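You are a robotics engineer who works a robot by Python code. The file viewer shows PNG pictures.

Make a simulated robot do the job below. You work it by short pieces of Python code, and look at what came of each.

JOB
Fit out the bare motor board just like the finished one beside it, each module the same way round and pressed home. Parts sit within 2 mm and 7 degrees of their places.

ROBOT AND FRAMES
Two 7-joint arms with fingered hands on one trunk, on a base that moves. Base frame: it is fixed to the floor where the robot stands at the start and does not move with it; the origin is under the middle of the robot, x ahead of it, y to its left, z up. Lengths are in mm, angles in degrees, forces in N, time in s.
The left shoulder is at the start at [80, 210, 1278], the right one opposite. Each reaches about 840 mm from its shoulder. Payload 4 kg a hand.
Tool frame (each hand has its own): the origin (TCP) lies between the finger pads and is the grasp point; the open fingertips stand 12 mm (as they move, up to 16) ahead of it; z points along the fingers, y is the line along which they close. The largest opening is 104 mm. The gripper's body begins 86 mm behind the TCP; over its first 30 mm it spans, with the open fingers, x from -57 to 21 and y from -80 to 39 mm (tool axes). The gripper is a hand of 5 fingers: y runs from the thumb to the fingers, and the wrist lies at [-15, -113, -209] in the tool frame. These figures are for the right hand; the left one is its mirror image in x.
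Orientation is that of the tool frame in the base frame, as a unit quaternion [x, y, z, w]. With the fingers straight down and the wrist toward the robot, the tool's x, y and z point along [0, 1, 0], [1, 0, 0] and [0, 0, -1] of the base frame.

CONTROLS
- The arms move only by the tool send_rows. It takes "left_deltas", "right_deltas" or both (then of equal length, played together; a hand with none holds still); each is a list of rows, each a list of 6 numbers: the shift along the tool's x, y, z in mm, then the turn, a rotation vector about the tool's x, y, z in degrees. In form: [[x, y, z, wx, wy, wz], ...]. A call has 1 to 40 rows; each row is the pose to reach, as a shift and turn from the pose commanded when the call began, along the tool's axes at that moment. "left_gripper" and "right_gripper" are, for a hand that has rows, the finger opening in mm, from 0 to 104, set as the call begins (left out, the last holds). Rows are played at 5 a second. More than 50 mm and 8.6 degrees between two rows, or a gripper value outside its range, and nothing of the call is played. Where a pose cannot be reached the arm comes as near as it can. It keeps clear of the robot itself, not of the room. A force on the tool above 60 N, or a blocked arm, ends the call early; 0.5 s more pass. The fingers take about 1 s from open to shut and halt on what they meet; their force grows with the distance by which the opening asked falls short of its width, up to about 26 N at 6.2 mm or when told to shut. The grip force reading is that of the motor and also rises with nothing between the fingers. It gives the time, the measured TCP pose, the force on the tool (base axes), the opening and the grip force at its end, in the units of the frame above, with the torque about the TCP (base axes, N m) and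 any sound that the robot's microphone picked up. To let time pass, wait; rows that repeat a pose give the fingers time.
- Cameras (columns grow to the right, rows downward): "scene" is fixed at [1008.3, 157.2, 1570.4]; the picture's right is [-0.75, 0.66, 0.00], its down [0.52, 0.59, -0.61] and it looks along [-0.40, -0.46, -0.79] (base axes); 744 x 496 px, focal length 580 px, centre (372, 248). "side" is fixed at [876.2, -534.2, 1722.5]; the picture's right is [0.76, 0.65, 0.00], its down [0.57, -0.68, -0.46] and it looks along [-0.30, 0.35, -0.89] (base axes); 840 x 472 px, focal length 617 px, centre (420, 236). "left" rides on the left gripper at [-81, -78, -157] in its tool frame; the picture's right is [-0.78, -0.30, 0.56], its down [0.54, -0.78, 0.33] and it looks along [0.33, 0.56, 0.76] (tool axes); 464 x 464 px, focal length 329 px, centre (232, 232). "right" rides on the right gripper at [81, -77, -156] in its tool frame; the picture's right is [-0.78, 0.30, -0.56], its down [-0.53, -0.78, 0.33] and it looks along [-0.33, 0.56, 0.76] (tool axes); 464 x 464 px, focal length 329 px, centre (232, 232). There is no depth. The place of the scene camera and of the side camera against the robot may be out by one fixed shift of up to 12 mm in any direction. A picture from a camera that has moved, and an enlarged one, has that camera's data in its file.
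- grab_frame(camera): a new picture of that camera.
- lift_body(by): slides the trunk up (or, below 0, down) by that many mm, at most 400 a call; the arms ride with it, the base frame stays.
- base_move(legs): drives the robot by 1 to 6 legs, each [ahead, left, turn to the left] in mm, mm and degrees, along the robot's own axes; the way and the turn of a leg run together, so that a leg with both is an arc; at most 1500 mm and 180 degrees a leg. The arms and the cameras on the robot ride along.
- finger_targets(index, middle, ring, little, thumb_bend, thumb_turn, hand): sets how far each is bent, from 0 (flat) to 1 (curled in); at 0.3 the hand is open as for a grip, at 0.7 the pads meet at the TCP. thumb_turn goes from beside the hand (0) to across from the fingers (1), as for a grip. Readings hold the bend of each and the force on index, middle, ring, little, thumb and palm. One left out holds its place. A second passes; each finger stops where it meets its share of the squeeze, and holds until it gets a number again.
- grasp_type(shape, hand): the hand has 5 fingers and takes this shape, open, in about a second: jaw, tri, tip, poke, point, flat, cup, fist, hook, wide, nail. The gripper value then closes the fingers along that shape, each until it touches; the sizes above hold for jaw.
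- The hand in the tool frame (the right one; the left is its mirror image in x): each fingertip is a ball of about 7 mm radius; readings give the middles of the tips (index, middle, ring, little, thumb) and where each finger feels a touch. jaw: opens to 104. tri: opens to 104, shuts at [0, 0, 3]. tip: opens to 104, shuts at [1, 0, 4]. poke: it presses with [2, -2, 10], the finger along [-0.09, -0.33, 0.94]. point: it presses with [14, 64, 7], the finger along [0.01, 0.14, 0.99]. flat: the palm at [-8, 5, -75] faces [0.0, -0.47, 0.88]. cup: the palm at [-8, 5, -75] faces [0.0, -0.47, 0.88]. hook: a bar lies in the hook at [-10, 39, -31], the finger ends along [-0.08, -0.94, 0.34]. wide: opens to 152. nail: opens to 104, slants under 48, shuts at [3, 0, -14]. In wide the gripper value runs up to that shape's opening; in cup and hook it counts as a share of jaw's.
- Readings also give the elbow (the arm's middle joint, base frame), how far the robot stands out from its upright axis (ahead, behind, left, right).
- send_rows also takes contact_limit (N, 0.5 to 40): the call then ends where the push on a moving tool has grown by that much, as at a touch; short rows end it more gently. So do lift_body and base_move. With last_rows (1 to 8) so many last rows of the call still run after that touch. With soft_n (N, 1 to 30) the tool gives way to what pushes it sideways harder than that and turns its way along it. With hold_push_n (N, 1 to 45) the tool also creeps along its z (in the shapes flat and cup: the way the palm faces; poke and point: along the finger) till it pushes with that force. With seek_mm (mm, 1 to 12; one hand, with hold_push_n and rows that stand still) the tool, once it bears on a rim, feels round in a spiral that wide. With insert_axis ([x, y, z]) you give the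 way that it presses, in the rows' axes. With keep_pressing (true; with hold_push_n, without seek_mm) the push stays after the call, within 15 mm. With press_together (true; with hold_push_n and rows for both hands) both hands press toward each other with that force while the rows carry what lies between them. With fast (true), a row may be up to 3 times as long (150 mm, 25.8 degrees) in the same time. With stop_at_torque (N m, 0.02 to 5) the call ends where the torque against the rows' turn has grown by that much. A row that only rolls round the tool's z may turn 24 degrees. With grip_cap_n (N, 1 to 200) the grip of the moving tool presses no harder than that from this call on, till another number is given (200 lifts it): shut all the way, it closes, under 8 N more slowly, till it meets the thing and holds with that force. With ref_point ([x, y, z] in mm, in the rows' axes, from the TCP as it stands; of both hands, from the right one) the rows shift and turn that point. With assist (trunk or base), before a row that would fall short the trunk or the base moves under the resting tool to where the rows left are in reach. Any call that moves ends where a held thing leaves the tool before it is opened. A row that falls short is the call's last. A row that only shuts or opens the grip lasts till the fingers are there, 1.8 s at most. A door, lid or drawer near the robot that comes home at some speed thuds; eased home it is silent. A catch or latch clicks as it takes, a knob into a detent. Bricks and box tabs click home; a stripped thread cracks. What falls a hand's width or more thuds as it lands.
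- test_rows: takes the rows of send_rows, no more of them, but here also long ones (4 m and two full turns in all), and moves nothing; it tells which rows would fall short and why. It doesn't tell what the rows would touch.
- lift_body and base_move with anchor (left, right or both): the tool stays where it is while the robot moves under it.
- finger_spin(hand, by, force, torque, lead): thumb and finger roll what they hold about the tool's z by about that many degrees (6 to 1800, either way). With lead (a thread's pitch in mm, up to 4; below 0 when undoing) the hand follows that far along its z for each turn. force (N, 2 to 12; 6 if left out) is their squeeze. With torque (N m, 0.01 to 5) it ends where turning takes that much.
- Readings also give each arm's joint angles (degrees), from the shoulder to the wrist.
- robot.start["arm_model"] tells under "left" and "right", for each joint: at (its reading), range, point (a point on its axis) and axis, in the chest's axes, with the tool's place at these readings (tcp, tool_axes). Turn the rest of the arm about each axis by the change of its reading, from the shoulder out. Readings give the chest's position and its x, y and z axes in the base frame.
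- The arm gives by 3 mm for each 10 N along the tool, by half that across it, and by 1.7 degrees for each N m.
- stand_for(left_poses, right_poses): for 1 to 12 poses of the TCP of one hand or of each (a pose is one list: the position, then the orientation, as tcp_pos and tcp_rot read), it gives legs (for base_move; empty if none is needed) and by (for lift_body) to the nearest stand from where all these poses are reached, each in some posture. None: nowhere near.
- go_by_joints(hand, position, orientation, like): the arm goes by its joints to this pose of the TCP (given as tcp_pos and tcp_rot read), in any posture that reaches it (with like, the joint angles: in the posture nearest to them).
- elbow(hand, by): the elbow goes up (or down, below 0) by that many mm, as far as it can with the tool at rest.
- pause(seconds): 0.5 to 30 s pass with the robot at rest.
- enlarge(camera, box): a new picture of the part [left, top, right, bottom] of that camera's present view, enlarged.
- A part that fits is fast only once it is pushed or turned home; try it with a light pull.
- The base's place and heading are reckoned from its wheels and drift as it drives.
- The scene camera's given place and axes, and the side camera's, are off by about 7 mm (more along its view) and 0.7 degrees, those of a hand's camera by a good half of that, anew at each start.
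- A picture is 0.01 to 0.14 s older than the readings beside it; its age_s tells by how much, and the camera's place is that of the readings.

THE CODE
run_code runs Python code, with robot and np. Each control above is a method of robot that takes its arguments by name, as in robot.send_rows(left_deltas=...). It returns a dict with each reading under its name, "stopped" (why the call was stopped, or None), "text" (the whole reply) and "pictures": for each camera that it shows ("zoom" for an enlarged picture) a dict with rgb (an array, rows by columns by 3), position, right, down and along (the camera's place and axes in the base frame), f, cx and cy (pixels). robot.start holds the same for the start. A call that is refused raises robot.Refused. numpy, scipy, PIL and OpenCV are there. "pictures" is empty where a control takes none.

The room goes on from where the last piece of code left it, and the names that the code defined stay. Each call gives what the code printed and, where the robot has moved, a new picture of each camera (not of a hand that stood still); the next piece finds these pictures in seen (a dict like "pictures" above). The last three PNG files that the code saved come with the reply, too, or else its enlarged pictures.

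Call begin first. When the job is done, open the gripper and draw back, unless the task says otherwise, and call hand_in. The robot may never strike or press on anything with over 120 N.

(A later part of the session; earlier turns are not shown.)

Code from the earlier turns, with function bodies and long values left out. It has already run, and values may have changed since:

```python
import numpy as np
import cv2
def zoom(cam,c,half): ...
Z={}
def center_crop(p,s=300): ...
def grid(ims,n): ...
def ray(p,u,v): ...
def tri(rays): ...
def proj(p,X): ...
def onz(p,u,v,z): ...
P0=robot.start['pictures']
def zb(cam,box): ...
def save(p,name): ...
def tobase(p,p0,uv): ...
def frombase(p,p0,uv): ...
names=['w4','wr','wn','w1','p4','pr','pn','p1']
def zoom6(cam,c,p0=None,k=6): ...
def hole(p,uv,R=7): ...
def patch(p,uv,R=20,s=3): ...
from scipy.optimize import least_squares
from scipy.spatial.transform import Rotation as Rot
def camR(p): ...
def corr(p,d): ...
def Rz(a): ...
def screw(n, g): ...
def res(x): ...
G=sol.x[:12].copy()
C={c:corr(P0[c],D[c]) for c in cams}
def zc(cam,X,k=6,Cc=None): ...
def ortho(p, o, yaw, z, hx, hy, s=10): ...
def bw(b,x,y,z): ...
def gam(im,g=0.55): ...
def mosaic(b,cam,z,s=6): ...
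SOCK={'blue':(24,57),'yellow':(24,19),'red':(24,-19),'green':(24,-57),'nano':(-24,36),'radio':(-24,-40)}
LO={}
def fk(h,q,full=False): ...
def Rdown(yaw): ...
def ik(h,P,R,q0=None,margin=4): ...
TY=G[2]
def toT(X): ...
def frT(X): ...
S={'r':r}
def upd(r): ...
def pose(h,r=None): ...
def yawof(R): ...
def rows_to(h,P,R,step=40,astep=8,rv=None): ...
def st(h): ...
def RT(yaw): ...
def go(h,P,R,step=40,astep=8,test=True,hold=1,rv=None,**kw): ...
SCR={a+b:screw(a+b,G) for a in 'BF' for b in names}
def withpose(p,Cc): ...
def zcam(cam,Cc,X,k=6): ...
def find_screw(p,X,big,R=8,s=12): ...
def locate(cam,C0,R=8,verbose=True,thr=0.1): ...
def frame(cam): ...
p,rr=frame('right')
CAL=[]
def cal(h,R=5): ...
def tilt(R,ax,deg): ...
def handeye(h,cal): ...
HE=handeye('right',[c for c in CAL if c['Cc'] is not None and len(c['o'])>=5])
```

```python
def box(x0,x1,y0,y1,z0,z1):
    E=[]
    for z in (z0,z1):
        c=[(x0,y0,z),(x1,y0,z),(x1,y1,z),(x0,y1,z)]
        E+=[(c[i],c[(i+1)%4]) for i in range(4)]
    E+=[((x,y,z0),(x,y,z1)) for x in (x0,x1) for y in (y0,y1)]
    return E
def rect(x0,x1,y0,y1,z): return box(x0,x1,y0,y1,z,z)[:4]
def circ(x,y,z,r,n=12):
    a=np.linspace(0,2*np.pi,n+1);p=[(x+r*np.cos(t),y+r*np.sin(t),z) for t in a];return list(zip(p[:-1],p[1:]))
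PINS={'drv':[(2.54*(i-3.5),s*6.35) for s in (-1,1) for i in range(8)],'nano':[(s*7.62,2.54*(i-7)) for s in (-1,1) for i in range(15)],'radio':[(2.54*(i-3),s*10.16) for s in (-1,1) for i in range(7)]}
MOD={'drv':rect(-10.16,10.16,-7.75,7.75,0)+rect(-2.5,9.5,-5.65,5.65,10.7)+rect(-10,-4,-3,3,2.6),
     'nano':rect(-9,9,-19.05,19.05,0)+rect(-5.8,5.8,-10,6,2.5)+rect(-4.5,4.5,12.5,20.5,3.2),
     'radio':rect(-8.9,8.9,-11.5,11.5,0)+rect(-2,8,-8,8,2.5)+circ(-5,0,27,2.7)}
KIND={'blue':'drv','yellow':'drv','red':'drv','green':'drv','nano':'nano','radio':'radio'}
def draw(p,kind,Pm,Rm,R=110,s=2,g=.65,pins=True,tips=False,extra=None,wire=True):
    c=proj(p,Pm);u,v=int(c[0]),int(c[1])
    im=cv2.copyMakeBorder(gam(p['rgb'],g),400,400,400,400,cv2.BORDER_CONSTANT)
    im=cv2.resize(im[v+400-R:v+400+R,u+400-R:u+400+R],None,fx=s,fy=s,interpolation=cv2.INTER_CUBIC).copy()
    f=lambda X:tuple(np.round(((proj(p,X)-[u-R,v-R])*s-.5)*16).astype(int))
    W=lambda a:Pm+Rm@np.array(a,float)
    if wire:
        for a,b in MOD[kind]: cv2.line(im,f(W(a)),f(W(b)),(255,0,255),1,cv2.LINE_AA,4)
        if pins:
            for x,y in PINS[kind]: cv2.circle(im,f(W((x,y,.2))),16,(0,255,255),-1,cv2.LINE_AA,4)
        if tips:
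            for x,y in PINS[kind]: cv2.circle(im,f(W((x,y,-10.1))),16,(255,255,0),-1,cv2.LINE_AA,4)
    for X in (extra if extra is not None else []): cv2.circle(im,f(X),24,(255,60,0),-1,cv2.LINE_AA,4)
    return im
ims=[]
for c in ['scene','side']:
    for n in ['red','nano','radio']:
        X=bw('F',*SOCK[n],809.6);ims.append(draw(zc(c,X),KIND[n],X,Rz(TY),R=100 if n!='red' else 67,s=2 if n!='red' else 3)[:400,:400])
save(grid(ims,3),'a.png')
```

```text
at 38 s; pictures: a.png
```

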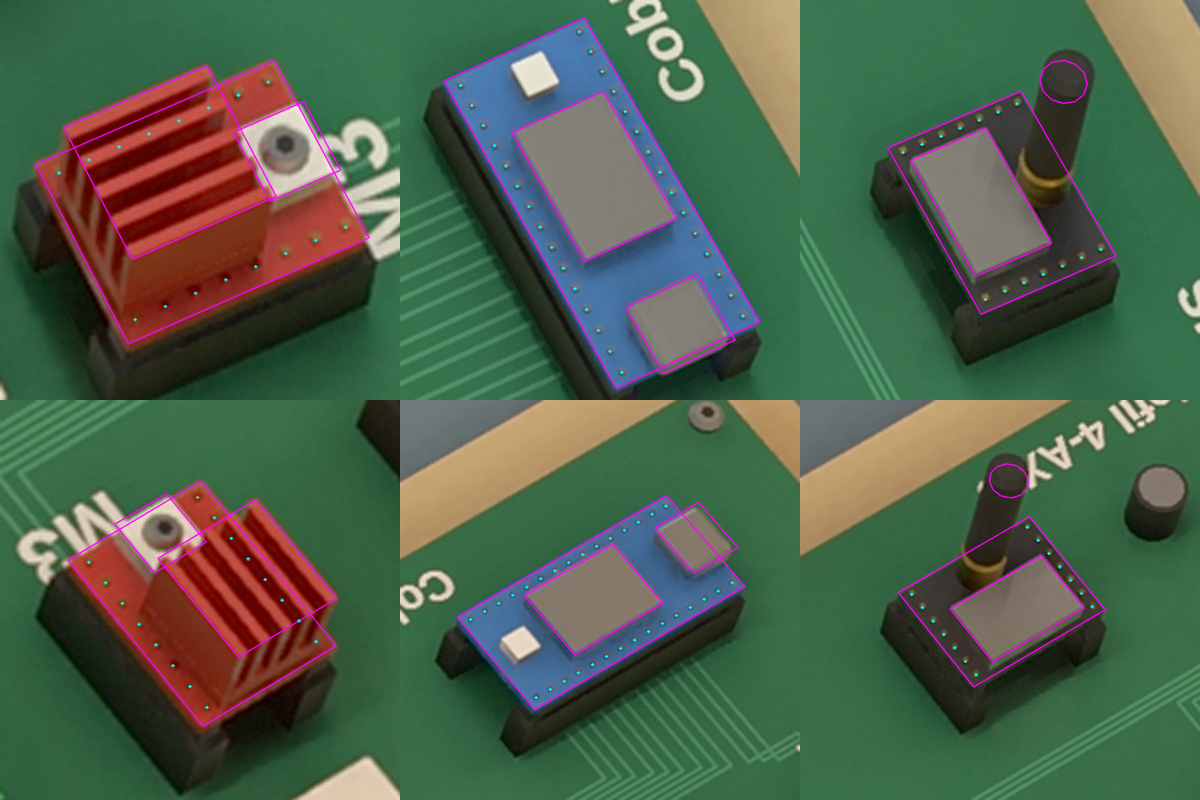

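```python
from scipy.ndimage import map_coordinates
FIT={'drv':rect(-10.16,10.16,-7.75,7.75,0)+rect(-2.5,9.5,-5.65,5.65,10.7)[0::2]+rect(-9.8,-3.9,-2.95,2.95,2.6),
     'nano':rect(-9,9,-19.05,19.05,0)+rect(-5.8,5.8,-10,6,2.5),
     'radio':rect(-8.9,8.9,-11.5,11.5,0)+rect(-1.7,8,-8,8,2.8)}
def edgefit(views,kind,Pm,Rm,dof='xyzw',rng=(1.2,.6,.4,.3),prior=None,verbose=True):
    pts=[];dirs=[]
    for a,b in FIT[kind]:
        a=np.array(a,float);b=np.array(b,float);L=np.linalg.norm(b-a)
        for t in np.arange(.5,L-.3,.5): pts.append(a+(b-a)*t/L);dirs.append((b-a)/L)
    pts=np.array(pts);dirs=np.array(dirs)
    ims=[cv2.GaussianBlur(gam(p['rgb'],.6).astype(np.float32),(0,0),.8) for p in views]
    Pm=np.array(Pm,float)
    idx=[i for i,ch in enumerate('xyzuvw') if ch in dof]
    for rg in rng:
        data=[]
        for p,im in zip(views,ims):
            W=Pm+pts@Rm.T;uv=proj(p,W);t=proj(p,W+dirs@Rm.T*.1)-uv;t/=np.linalg.norm(t,axis=1)[:,None];nn=np.c_[-t[:,1],t[:,0]]
            sc=p['f']/np.linalg.norm(Pm-p['position'])
            ks=np.arange(-rg*sc-.5,rg*sc+.6,.25)
            q=uv[:,None]+nn[:,None]*ks[None,:,None]-.5
            v=np.stack([map_coordinates(im[...,c],[q[...,1],q[...,0]],order=1,mode='nearest') for c in range(3)],-1)
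            gr=np.linalg.norm(v[:,4:]-v[:,:-4],axis=2);kk=ks[2:-2]
            j=np.argmax(gr*np.exp(-.5*(kk/(rg*sc))**2),1);g=gr[np.arange(len(j)),j]
            ok=(g>4)&(j>0)&(j<len(kk)-1)
            data.append((p,pts[ok],(uv+nn*kk[j][:,None])[ok],nn[ok],sc,np.sqrt(np.clip(g[ok]/15,0,1))))
        def ap(x):
            d=np.zeros(6);d[idx]=x;return Pm+d[:3],Rot.from_rotvec(np.radians(d[3:])).as_matrix()@Rm
        def f(x):
            P_,R_=ap(x)
            return np.concatenate([((proj(p,P_+a@R_.T)-b)*n).sum(1)/sc*w for p,a,b,n,sc,w in data]+[x*0.02])
        s=least_squares(f,np.zeros(len(idx)),loss='cauchy',f_scale=.1)
        Pm,Rm=ap(s.x)
    if verbose: print('inliers',(abs(s.fun)<.1).sum(),'of',len(pts)*len(views))
    return Pm,Rm
def myaw(R): return np.degrees(np.arctan2(R[1,0],R[0,0]))
go('right',frT([700,-20,1060]),RT(0))
init={'red':(203,199,146),'blue':(203.5,200,-10),'green':(199.5,205.7,-46),'nano':(200,205,-31),'yellow':(197.5,197,126.6),'radio':(194.7,214,-144)}
LP={};ims=[]
for n,(u,v,a) in init.items():
    X=np.array([LO[n][0]+(200-v)/8,LO[n][1]+(200-u)/8,786.3])
    views=[Z[n,c] for c in ['scene','side']];views=[withpose(p,C[c]) for p,c in zip(views,['scene','side'])]
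    LP[n]=edgefit(views,KIND[n],X,Rz(a));print(n,LP[n][0],toT(LP[n][0]),myaw(LP[n][1])-TY)
    ims+=[draw(p,KIND[n],*LP[n],R=150,s=1,tips=True) for p in views]
save(grid(ims,4),'a.png')
```

```text
inliers 314 of 460
red [ 648.94 -384.4   786.03] [ 733.93 -173.88  786.03] 162.54914181743177
inliers 329 of 460
blue [ 809.32 -361.41  786.8 ] [ 880.2  -104.21  786.8 ] 7.1741884000702
inliers 292 of 460
green [ 874.16 -235.35  786.73] [904.59  35.44 786.73] -28.982190907673225
inliers 452 of 652
nano [ 804.85 -174.82  786.94] [820.41  72.6  786.94] -14.017435634806148
inliers 235 of 460
yellow [1007.84 -200.46  786.72] [1021.84  108.52  786.72] 142.73692771833453
inliers 367 of 512
radio [ 477.41 -557.23  786.72] [ 621.59 -389.92  786.72] -126.25511336353554
at 40 s; pictures: scene, right, side, a.png
```

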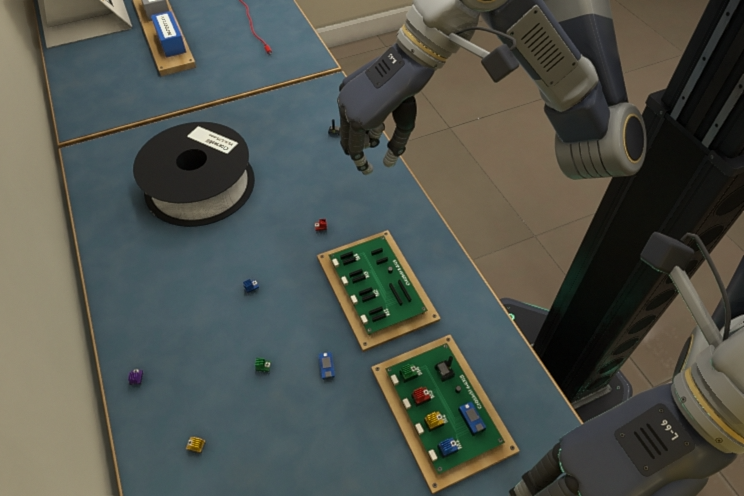

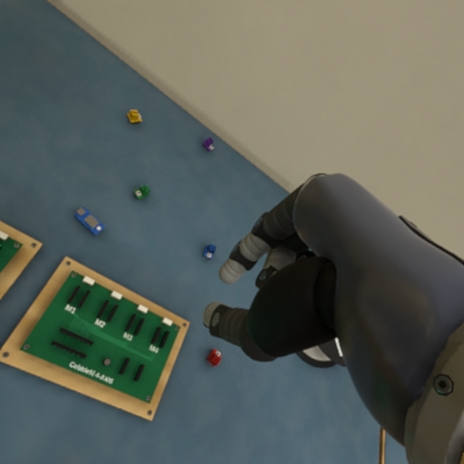

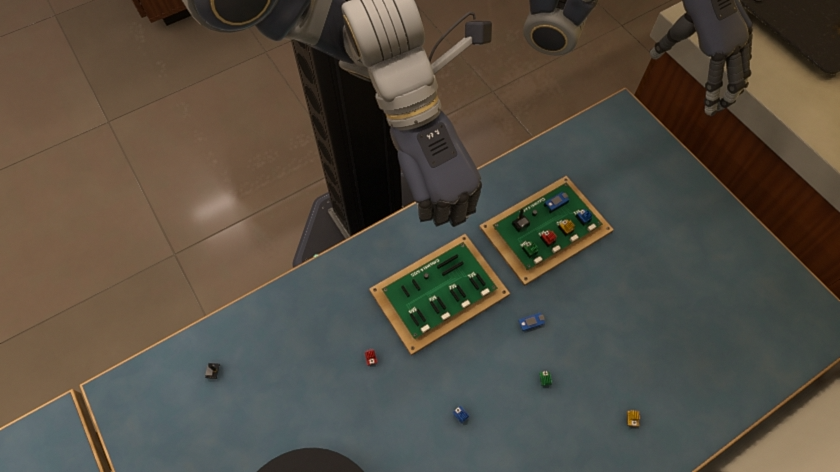

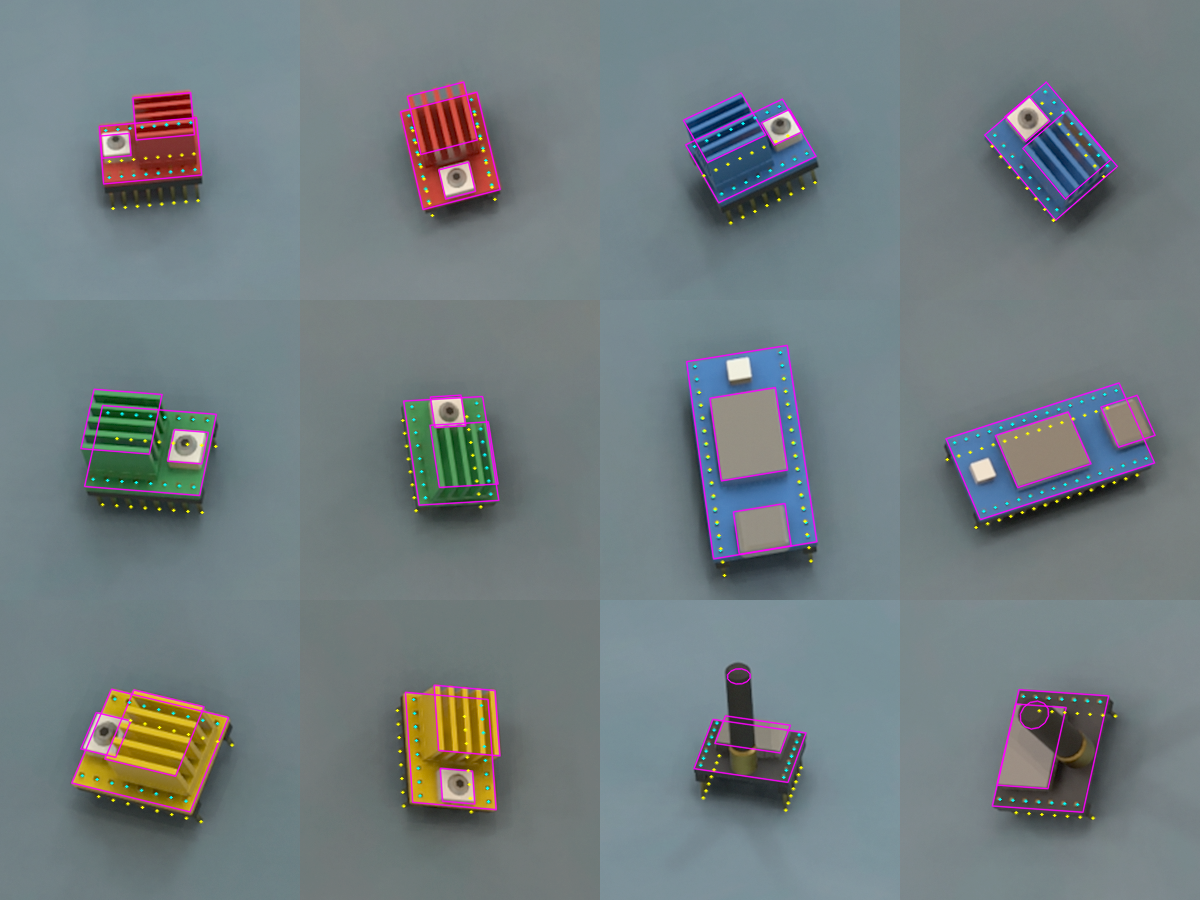

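```python
OFF=HE[6:9].copy()
EYE={'right':HE[:6].copy()}
def hcam(h):
    p,_=frame(h);q=corr(p,EYE[h]);q['position']=q['position']+OFF;return q
def wpose(h):
    p,R=pose(h);return p+OFF,R
def gow(h,X,R,**kw): return go(h,np.asarray(X)-OFF,R,**kw)
# camera in tool frame
def cam_in_tool(h,cal):
    ts=[];Rs=[]
    for c in cal:
        if c['h']!=h: continue
        q=corr(c['p'],EYE[h]);p,R=c['tcp'];ts.append(R.T@(q['position']-p));Rs.append(R.T@camR(q))
    print(np.std(ts,0));return np.mean(ts,0),Rot.from_matrix(Rs).mean().as_matrix()
CT={'right':cam_in_tool('right',CAL)};print(CT)
def tool_from_cam(h,Cc):
    t,Rc=CT[h];R=camR(Cc)@Rc.T;return Cc['position']-R@t,R
def rel(h,dW,dyaw=0,n=1,hold=1,dR=None,**kw):
    p0,R0=pose(h);d=R0.T@np.asarray(dW,float);w=R0.T@(np.array([0,0,dyaw],float) if dR is None else np.asarray(dR,float))
    rows=[list(map(float,np.r_[d,w]*(i+1)/n)) for i in range(n)];rows+=[rows[-1]]*hold
    return upd(robot.send_rows(**{h+'_deltas':rows},**kw))
for n in LP: LP[n][0][2]=786.8
def grasp_pose(n,flip=False,gx=2.5,gz=9.4):
    Pm,Rm=LP[n];R=Rdown(myaw(Rm)+(-90 if flip else 90))
    return Pm+Rm@np.array([gx,0,gz])-R@np.array([.6,0,0]),R
Pg,Rg=grasp_pose('blue')
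gow('right',Pg+[0,0,120],Rg,right_gripper=26);st('right')
gow('right',Pg+[0,0,30],Rg);st('right');print(S['r']['right_fingertips'])
def look(n,Pm,Rm,cams=('right','scene','side'),name='a.png',extra=None,Cs=None,wire=True,tips=False,R=None):
    ims=[];V={}
    for c in cams:
        Cc=(Cs or {}).get(c) or (C[c] if c in('scene','side') else hcam(c))
        p=zcam(c,Cc,Pm);V[c]=p
        ims.append(draw(p,KIND[n],Pm,Rm,R=200 if c in('left','right') else 100,s=1 if c in('left','right') else 2,extra=extra,wire=wire,tips=tips))
    save(np.hstack(ims),name);return V
def tipsW(h,T=None):
    p,R=T or wpose(h);t=np.array(S['r'][h+'_fingertips']);return [p+R@t[0],p+R@t[4]]
V=look('blue',*LP['blue'],extra=tipsW('right'))
```

```text
[0.75 0.82 0.81]
{'right': (array([  83.24,  -83.33, -164.91]), array([[-0.78, -0.54, -0.33],
       [ 0.3 , -0.77,  0.56],
       [-0.56,  0.34,  0.76]]))}
TEST: right hand would fall short: row 4, 5, 6, 7, 8, 9, 10, 11, 12, 13 (row 4: joint 1 at its end (1 is at the shoulder); short by 7.0 mm and 3.0 degrees; another posture of the arm reaches the last pose; with assist the robot looks for a place from which the rows are in reach)
right fingertips at the last pose, as now bent (base frame): [[814.0, -348.0, 912.0], [820.0, -367.0, 963.0], [836.0, -373.0, 971.0], [847.0, -376.0, 978.0], [810.0, -376.0, 913.0]]
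Traceback (most recent call last):
  File "code20", line 28, in <module>
    gow('right',Pg+[0,0,120],Rg,right_gripper=26);st('right')
    ~~~^^^^^^^^^^^^^^^^^^^^^^^^^^^^^^^^^^^^^^^^^^
  File "code20", line 8, in gow
    def gow(h,X,R,**kw): return go(h,np.asarray(X)-OFF,R,**kw)
                                ~~^^^^^^^^^^^^^^^^^^^^^^^^^^^^
  File "code14", line 7, in go
    print('TEST:',t['text'][:500]);raise RuntimeError('not in reach')
                                   ^^^^^^^^^^^^^^^^^^^^^^^^^^^^^^^^^^
RuntimeError: not in reach
at 40 s; pictures: scene, side
```

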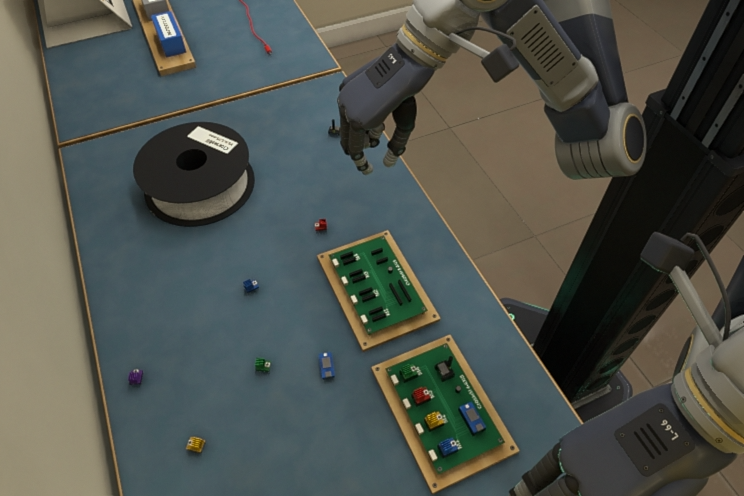

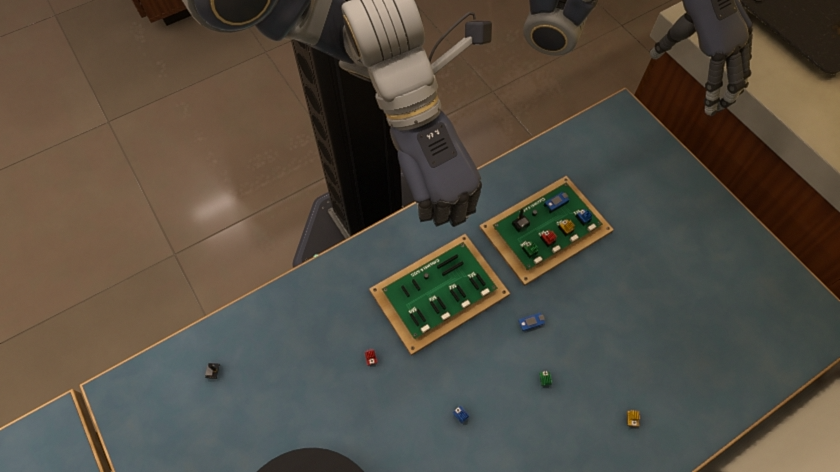

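```python
st('right')
def gj(h,X,R,like=None):
    kw={} if like is None else dict(like=list(map(float,like)))
    return upd(robot.go_by_joints(hand=h,position=list(map(float,np.asarray(X)-OFF)),orientation=list(map(float,Rot.from_matrix(R).as_quat())),**kw))
gj('right',frT([740,-100,980]),RT(50),like=[0,10,0,110,30,-100,-45]);st('right')
gow('right',Pg+[0,0,120],Rg,right_gripper=26);st('right')
def look(n,Pm,Rm,cams=('right','scene','side'),name='a.png',extra=None,Cs=None,wire=True,tips=False,R=None):
    ims=[];V={}
    for c in cams:
        Cc=(Cs or {}).get(c) or (C[c] if c in('scene','side') else hcam(c))
        p=zcam(c,Cc,Pm);V[c]=p
        ims.append(draw(p,KIND[n],Pm,Rm,R=200 if c in('left','right') else 100,s=1 if c in('left','right') else 2,extra=extra,wire=wire,tips=tips))
    save(np.hstack(ims),name);return V
def tipsW(h,T=None):
    p,R=T or wpose(h);t=np.array(S['r'][h+'_fingertips']);return [p+R@t[0],p+R@t[4]]
gow('right',Pg+[0,0,30],Rg);st('right');print(S['r']['right_fingertips'])
V=look('blue',*LP['blue'],extra=tipsW('right'))
```

```text
right T [ 698.38  -19.99 1064.  ] yaw -0.3 z [   0.16   -0.12 -100.  ] F [0.1, 1.4, -0.3] w 12.9 0.1 q [90.0, -39.5, -116.2, 135.8, -48.0, -102.7, -12.5] elb [ 409.17   42.9  1040.5 ] chest z 1279.1
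right T [ 739.84 -100.91  981.6 ] yaw 50.1 z [   0.04    0.2  -100.  ] F [0.7, 0.4, 0.0] w 12.9 0.0 q [12.0, 11.7, 1.4, 118.9, 34.3, -108.4, -45.7] elb [ 466.78 -148.32  981.4 ] chest z 1278.8
right T [ 881.75 -104.87  917.9 ] yaw 97.0 z [   0.24   -0.15 -100.  ] F [0.2, 0.6, -0.4] w 24.8 0.0 q [11.0, 44.7, -3.8, 56.6, 40.3, -107.6, -94.9] elb [ 619.61 -175.57 1050.2 ] chest z 1277.9
right T [ 881.3  -101.76  828.4 ] yaw 97.6 z [  -0.39   -0.09 -100.  ] F [0.0, 0.2, 0.2] w 24.8 0.0 q [10.7, 42.6, -4.9, 42.6, 39.0, -95.0, -104.7] elb [ 608.27 -176.81 1042.2 ] chest z 1277.9
[[0.4, 19.9, 3.7], [-9.2, -3.8, -46.8], [-25.3, -7.0, -55.3], [-37.4, -8.2, -62.5], [0.0, -21.6, 3.0]]
at 47 s; pictures: scene, right, side, a.png
```

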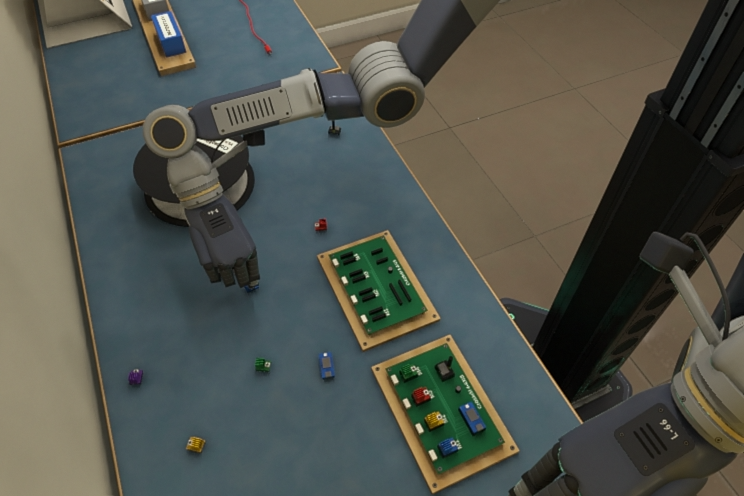

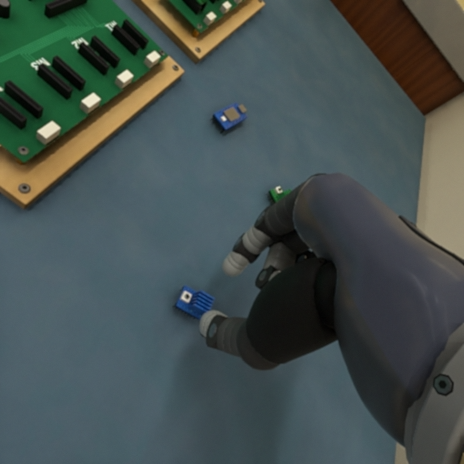

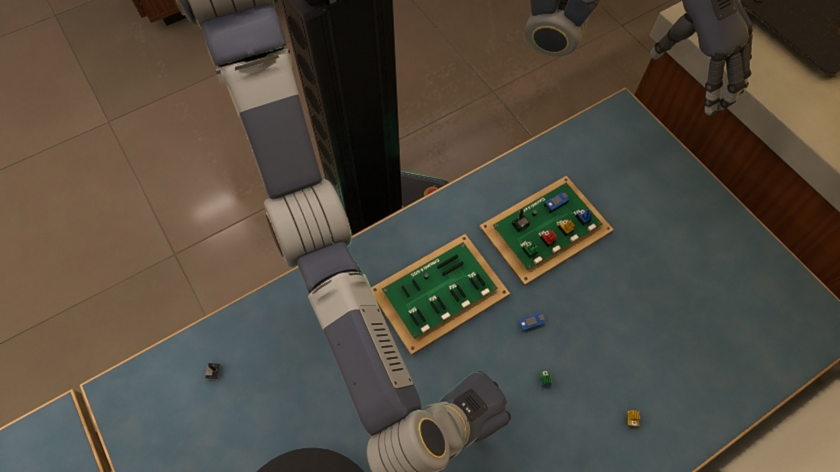

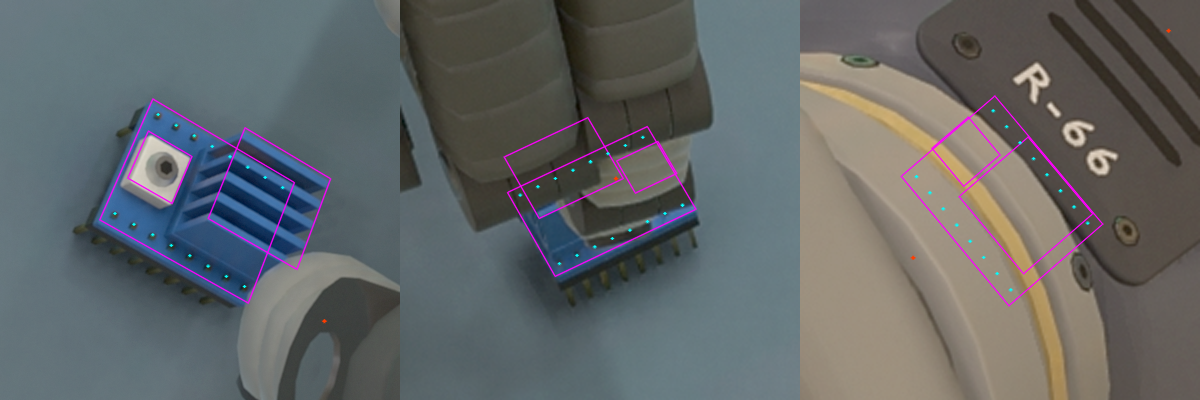

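```python
rel('right',[0,0,70],n=2)
upd(robot.lift_body(by=-70));st('right');st('left')
def true(h,verbose=False):
    C0=hcam(h);Cc,o=locate(h,C0,R=5,verbose=verbose)
    if Cc is None or len(o)<4:
        print('  (by readings)');Cc=C0
    S[h+'_cam']=Cc;S[h+'_true']=tool_from_cam(h,Cc);S[h+'_n']=len(o)
    return S[h+'_true']
def err(T,X,R):
    return np.asarray(X)-T[0],np.degrees(Rot.from_matrix(R@T[1].T).as_rotvec())
def servo(h,X,R,it=2,tol=.25,step=15,**kw):
    for i in range(it+1):
        T=true(h);d,w=err(T,X,R);print('  err T',toT(d),toT(w),'screws',S[h+'_n'])
        if i==it or (np.linalg.norm(d)<tol and np.linalg.norm(w)<.25): break
        rel(h,d,dR=w,n=int(max(1,np.ceil(np.linalg.norm(d)/step),np.ceil(np.linalg.norm(w)/6))),hold=2,**kw)
    return T
servo('right',Pg+[0,0,20],Rg)
V=look('blue',*LP['blue'],extra=tipsW('right',S['right_true']),Cs={'right':S['right_cam']},cams=('right','scene'))
```

```text
right T [ 881.2 -104.1  830.3] yaw 97.3 z [  -0.39   -0.09 -100.  ] F [1.5, -0.6, -0.5] w 24.8 0.0 q [10.8, 43.9, -4.0, 54.2, 39.9, -105.4, -97.0] elb [ 616.17 -178.64  978.8 ] chest z 1208.2
left T [697.77 381.21 982.  ] yaw 0.2 z [  -0.04    0.28 -100.  ] F [0.7, 0.3, -0.7] w 103.7 0.0 q [59.2, 19.6, -24.9, 134.5, 30.6, -115.4, -10.8] elb [461.78 355.   918.6 ] chest z 1208.2
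  err T [  1.17  -1.   -11.23] [ 0.08 -0.2  -0.35] screws 6
  err T [-0.11 -0.13  1.45] [ 0.09 -0.3   0.14] screws 6
  err T [-0.07  0.19 -0.05] [-0.15  0.33  0.15] screws 6
at 51 s; pictures: scene, right, left, side, a.png
```

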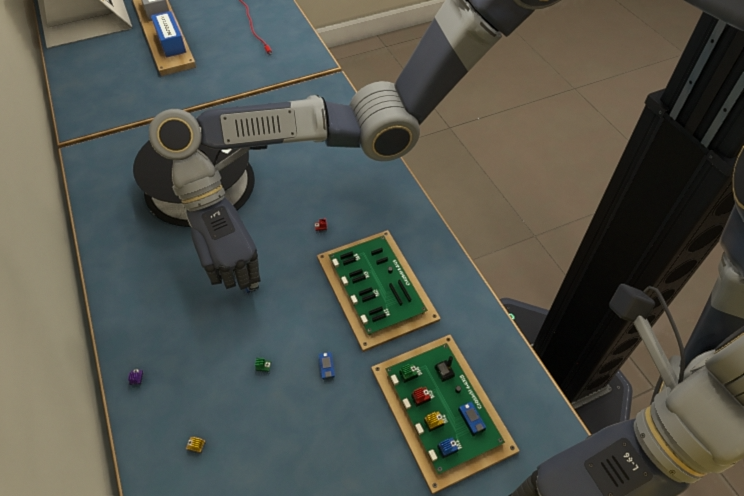

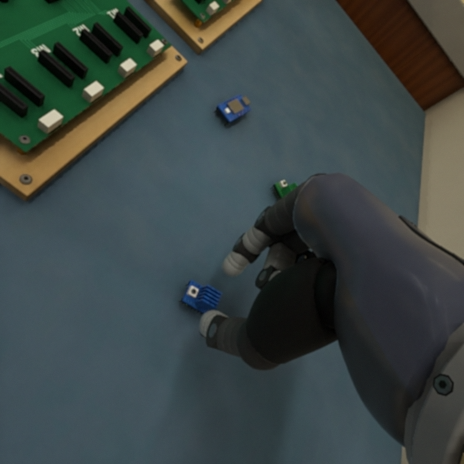

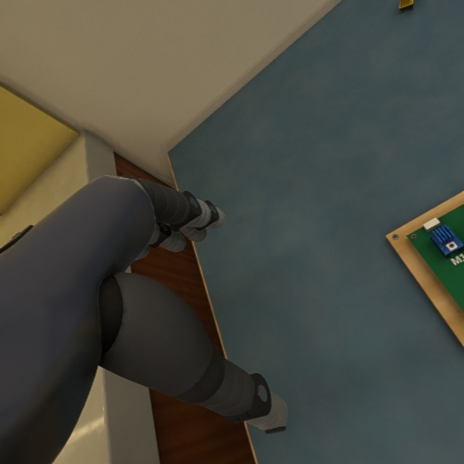

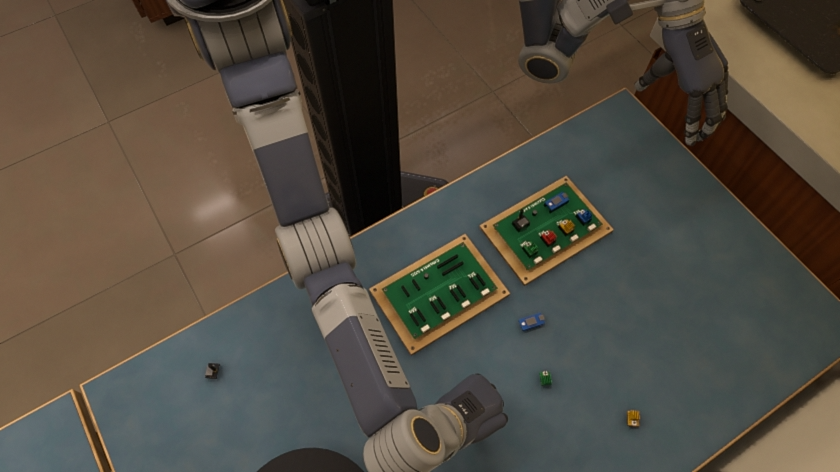

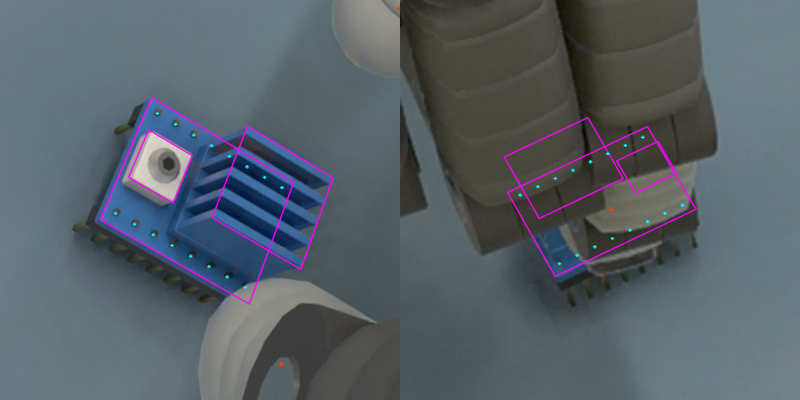

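```python
rel('right',[0,0,-19],n=4,hold=2,contact_limit=3);st('right')
servo('right',Pg,Rg,it=1)
V=look('blue',*LP['blue'],extra=tipsW('right',S['right_true']),Cs={'right':S['right_cam']},cams=('right','scene'))
print(S['r']['right_finger forces'])
```

```text
right T [ 882.18 -105.57  800.4 ] yaw 96.9 z [   0.54    0.32 -100.  ] F [-0.1, 0.1, -0.3] w 24.8 0.1 q [11.2, 42.7, -4.2, 50.4, 39.4, -100.9, -100.3] elb [ 610.55 -178.08  974.2 ] chest z 1208.2
  err T [-0.7   1.39 -1.19] [-0.13  0.29  0.14] screws 5
  err T [ 0.2  -1.17 -0.17] [-0.13  0.31  0.13] screws 5
[0.1, 0.0, 0.1, 0.0, 0.1, 0.0]
at 54 s; pictures: scene, right, side, a.png
```

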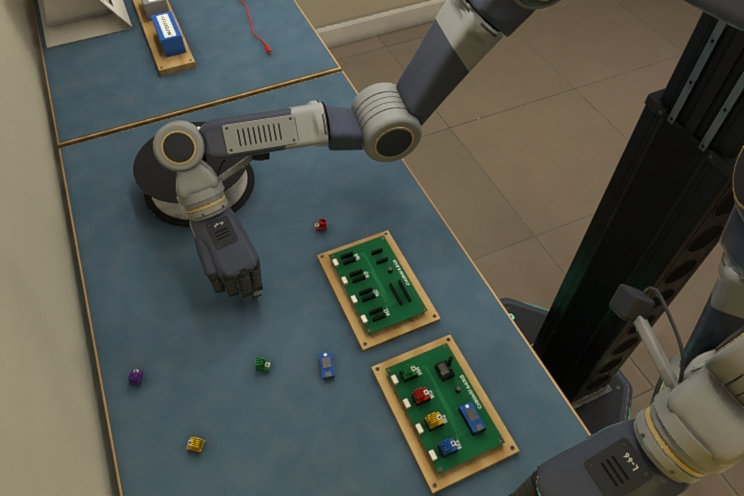

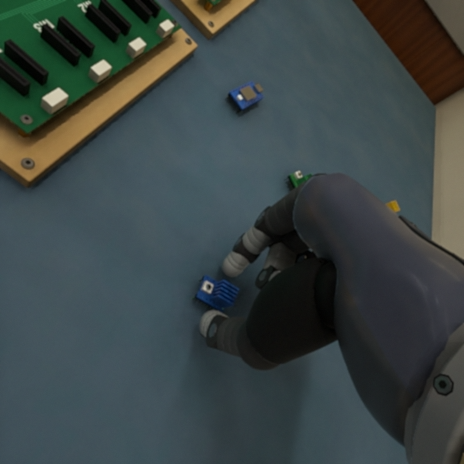

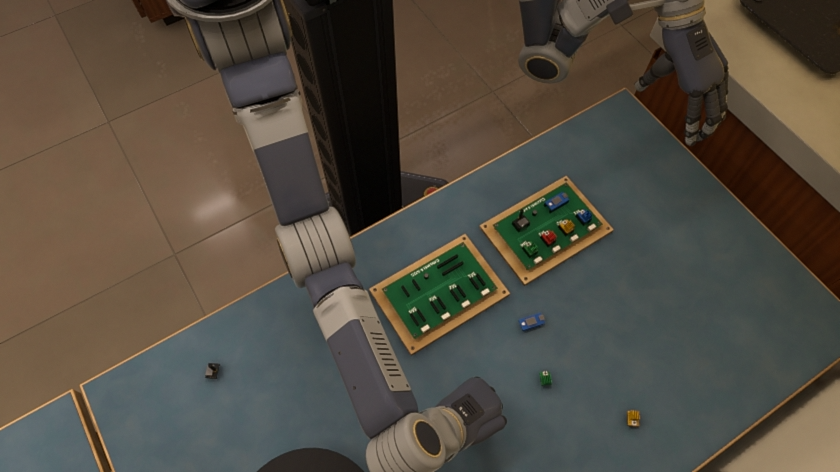

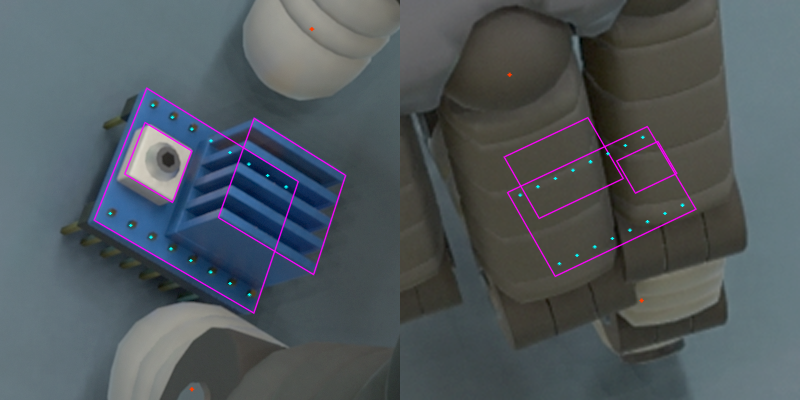

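```python
rel('right',frT([0.1,-0.7,0]),hold=2)
T=true('right');print(toT(err(T,Pg,Rg)[0]))
r=rel('right',[0,0,0],hold=3,right_gripper=16)
T=true('right');print(toT(err(T,Pg,Rg)[0]))
r=rel('right',[0,0,0],hold=5,right_gripper=0,grip_cap_n=7);print(r['text'])
T=true('right');print(toT(err(T,Pg,Rg)[0]))
V=look('blue',*LP['blue'],extra=tipsW('right',S['right_true']),Cs={'right':S['right_cam']},cams=('right','scene'))
```

```text
[-0.37 -0.27 -0.54]
[-0.3  -0.33 -0.55]
t: 57.3
left_tcp_pos: [780.0, 156.6, 981.3]
left_tcp_rot: [0.805, 0.594, 0.0, 0.0]
left_force: [0.0, -0.2, -0.7]
left_mean force: [0.01, 0.11, 0.06]
left_wrist_torque: [0.02, -0.02, 0.03]
left_width: 103.7
left_finger_force: 0.0
left_shape: jaw
left_bend: [0.3, 0.3, 0.3, 0.3, 0.3, 0.97]
left_finger forces: [0.0, 0.0, 0.0, 0.1, 0.0, 0.0]
left_fingertips: [[-5.7, 57.9, 2.7], [11.0, 58.6, 3.7], [28.2, 60.3, -0.1], [42.6, 56.7, -18.6], [-0.6, -58.7, 1.4]]
left_joint angles: [59.2, 19.3, -25.0, 134.5, 30.4, -115.2, -10.9]
left_elbow: [543.9, 201.8, 919.6]
right_tcp_pos: [811.7, -362.4, 799.3]
right_tcp_rot: [0.091, 0.996, 0.001, 0.003]
right_force: [-0.1, 0.3, 0.2]
right_mean force: [-0.13, -0.12, -0.1]
right_wrist_torque: [-0.04, -0.02, 0.03]
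right_width: 14.5
right_finger_force: 6.9
right_shape: tip
right_bend: [0.68, 1.0, 1.0, 1.0, 0.65, 1.0]
right_finger forces: [4.1, 0.0, 0.0, 0.0, 4.1, 0.0]
right_fingertips: [[1.2, 9.8, 2.9], [-7.9, -2.4, -57.8], [-25.5, -4.3, -64.7], [-36.9, -4.9, -70.0], [-0.2, -12.0, 1.8]]
right_touch: [[0.6, 4.9, 2.4], -, -, -, [-0.2, -6.3, 2.2]]
right_joint angles: [11.0, 42.6, -4.2, 50.5, 39.4, -100.8, -100.2]
right_elbow: [529.8, -350.2, 975.1]
right joints allow a turn about the tool's z of: [260.0, -60.0]
trunk travel left (down, up): [-583.0, 257.0]
robot x, y, heading: [347.1, -32.7, -17.3]
stands out: [603.0, 270.0, 373.0, 337.0]
chest position: [354.4, -37.0, 1208.2]
chest axes: [[0.9554, -0.2952, -0.0023], [0.2952, 0.9554, -0.0002], [0.0023, -0.0005, 1.0]]
[-0.32 -0.37 -0.56]
at 57 s; pictures: scene, right, side, a.png
```

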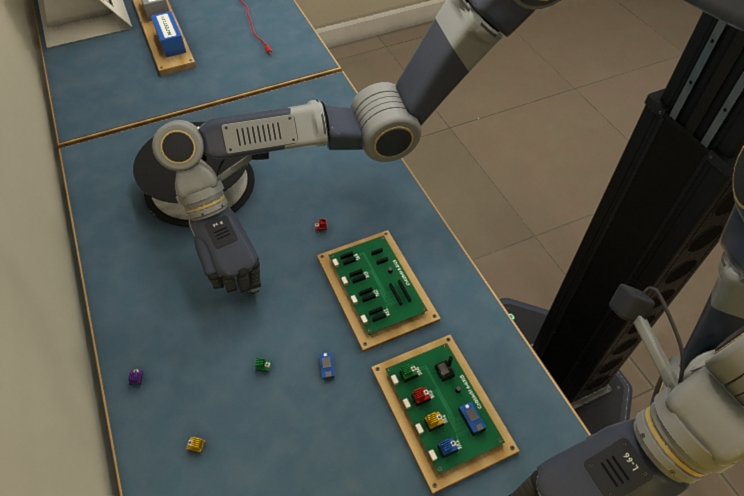

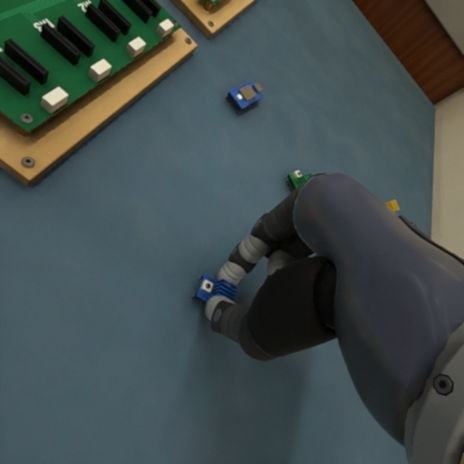

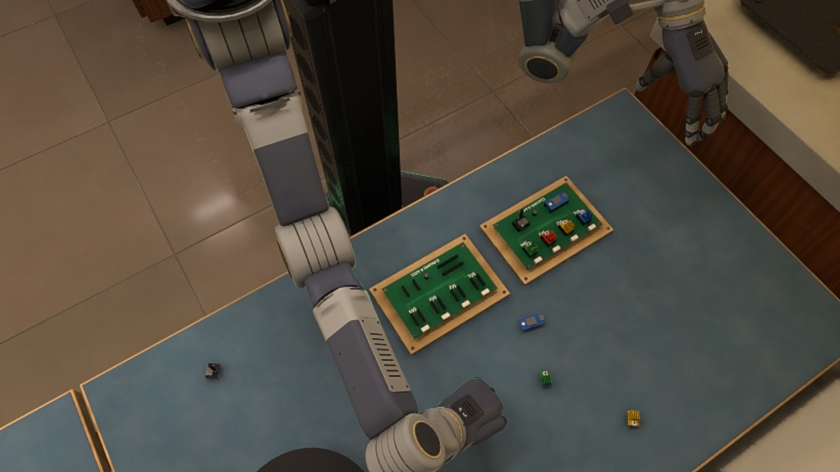

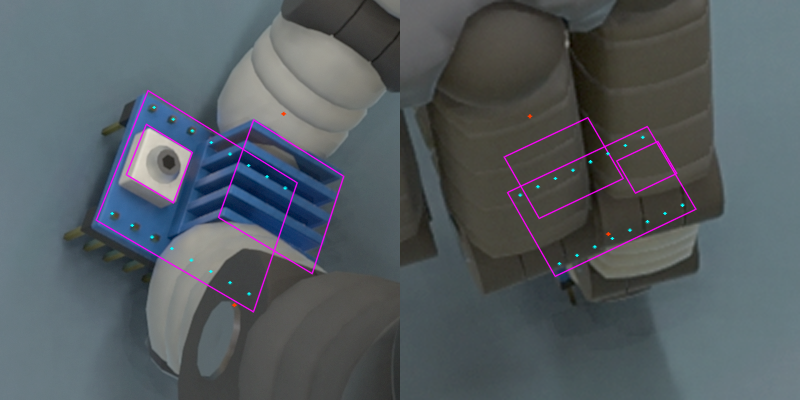

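```python
r=rel('right',[0,0,0],hold=3,right_gripper=0,grip_cap_n=16);print(r['right_finger forces'],r['right_touch'],r['right_width'])
T=true('right')
def inhand(T,Pm,Rm): return T[1].T@(Pm-T[0]),T[1].T@Rm
def outhand(T,H): return T[0]+T[1]@H[0],T[1]@H[1]
H=inhand(T,*LP['blue']);print(H[0])
rel('right',[0,0,24],n=3);r=rel('right',[0,0,40],n=2,hold=2);print(r['right_finger forces'],r['right_touch'],r['right_width'])
T=true('right');M=outhand(T,H)
p=zcam('right',S['right_cam'],M[0])
save(np.hstack([draw(p,'drv',*M,R=200,s=2,tips=True)[:,:700],draw(p,'drv',*M,R=200,s=2,wire=False)[:,:700]]),'a.png')
```

```text
[12.7, 0.0, 0.0, 0.1, 12.8, 0.0] [[0.6, 6.0, 2.5], None, None, None, [0.4, -4.6, 1.7]] 11.3
[ 3.46 -0.32 10.02]
[12.7, 0.0, 0.0, 0.0, 12.7, 0.0] [[1.0, 6.4, 3.1], None, None, None, [0.1, -5.2, 2.4]] 11.5
at 60 s; pictures: scene, right, side, a.png
```

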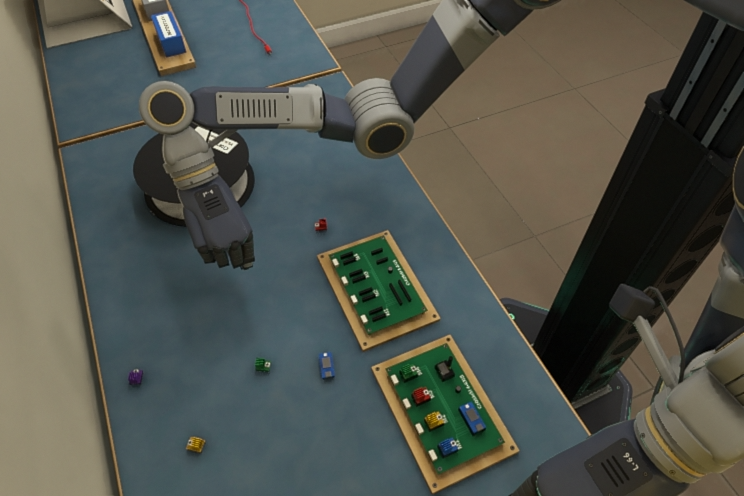

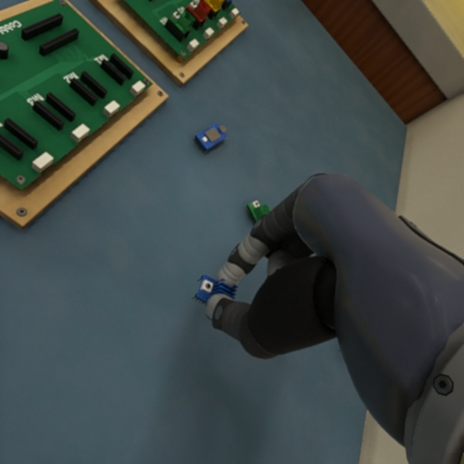

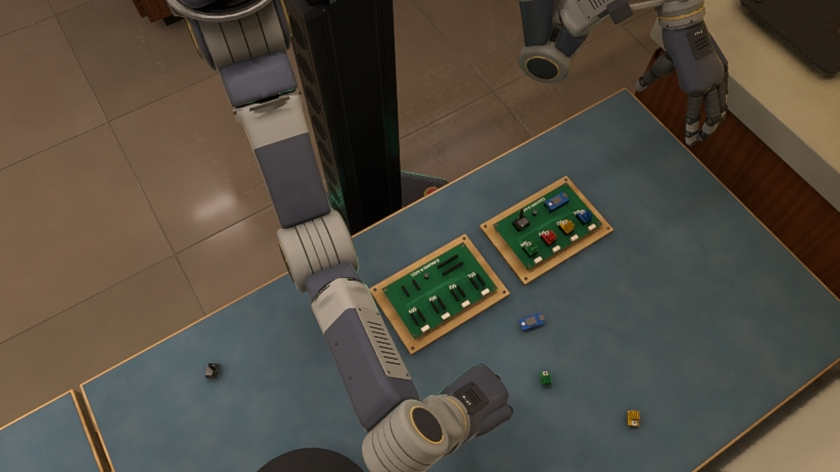

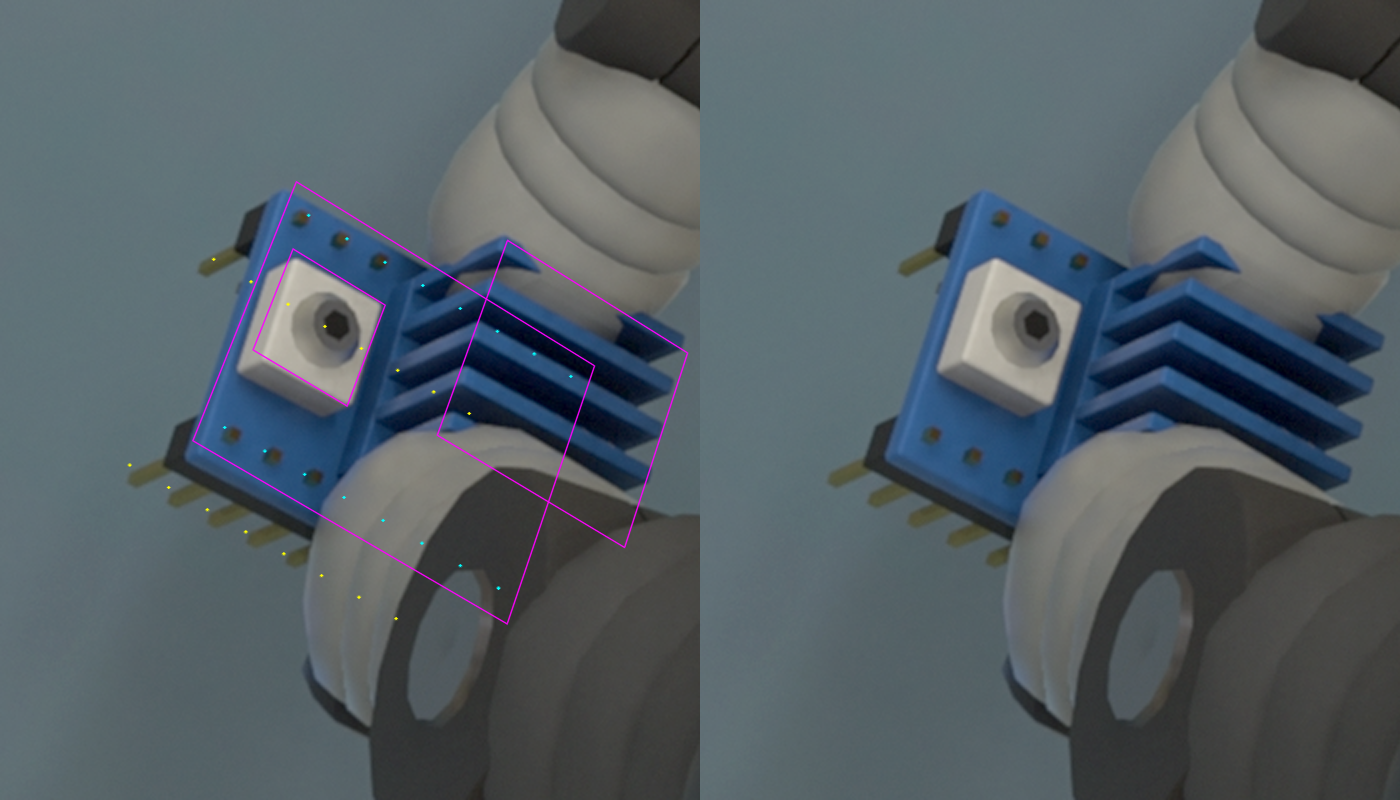

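```python
# trimmer hex: triangulate on the finished board
pot=[]
for n in ['blue','yellow','red','green']:
    X=bw('F',*SOCK[n],809.6);Xp=X+Rz(TY)@np.array([-6.85,0,3.8]);rs=[]
    for c in ['scene','side']:
        q=zc(c,Xp);W,sc,im=find_screw(q,Xp,False,R=2);d=W-q['position'];rs.append((q['position'],d/np.linalg.norm(d)))
    Y,e=tri(rs);pot.append(Rz(-TY)@(Y-X));print(n,pot[-1],np.array(e),sc)
POT=np.mean(pot,0)
def unz(p,Pm,uv,R=200,s=2):
    c=proj(p,Pm);return np.array(uv,float)/s+[int(c[0])-R,int(c[1])-R]
def pnp(p,pts,uvs,M0,w=None,sig=(1,1,1,4,4,4)):
    pts=np.array(pts,float);uvs=np.array(uvs,float);w=np.ones(len(pts)) if w is None else np.array(w)
    ap=lambda x:(M0[0]+x[:3],Rot.from_rotvec(np.radians(x[3:])).as_matrix()@M0[1])
    def f(x):
        P_,R_=ap(x);return np.r_[((proj(p,P_+pts@R_.T)-uvs)*w[:,None]).ravel()/.4,x/np.array(sig)]
    s=least_squares(f,np.zeros(6));return ap(s.x),s.x,s.fun[:-6].reshape(-1,2)*.4/w[:,None]
px=lambda i:2.54*(i-3.5)
pts=[(px(i),6.35,.15) for i in range(3)]+[(px(i),-6.35,.15) for i in range(3)]+[POT]+[(px(0),6.35,-9.0)]+[(px(i),-6.35,-9.0) for i in range(4)]
uvs=[(301,218),(341,240),(380,261),(232,435),(273,456),(314,477),(337,324),(204,267),(135,479),(175,499),(214,518),(254,539)]
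M1,x,e=pnp(p,pts,unz(p,M[0],uvs),M,w=[1]*7+[.4]*5);print(x,e.T)
save(draw(p,'drv',*M1,R=200,s=2,tips=True),'a.png')
```

```text
blue [-6.74  0.08  4.21] [0.03 0.03] 0.74325186
yellow [-6.75  0.03  4.14] [0.01 0.01] 0.705032
red [-6.76 -0.02  4.11] [0.01 0.01] 0.7757841
green [-6.77 -0.04  4.11] [0. 0.] 0.7250074
[-0.89 -0.67  1.82 -3.06  1.58  2.45] [[-0.4  -0.89 -1.07 -0.47 -0.56 -0.85  2.5   2.67  2.04  2.    2.28  1.88]
 [-0.06  0.09  0.63 -0.3   0.24  0.68 -0.59 -1.28 -1.67 -1.07 -0.08 -0.18]]
at 60 s; pictures: a.png
```

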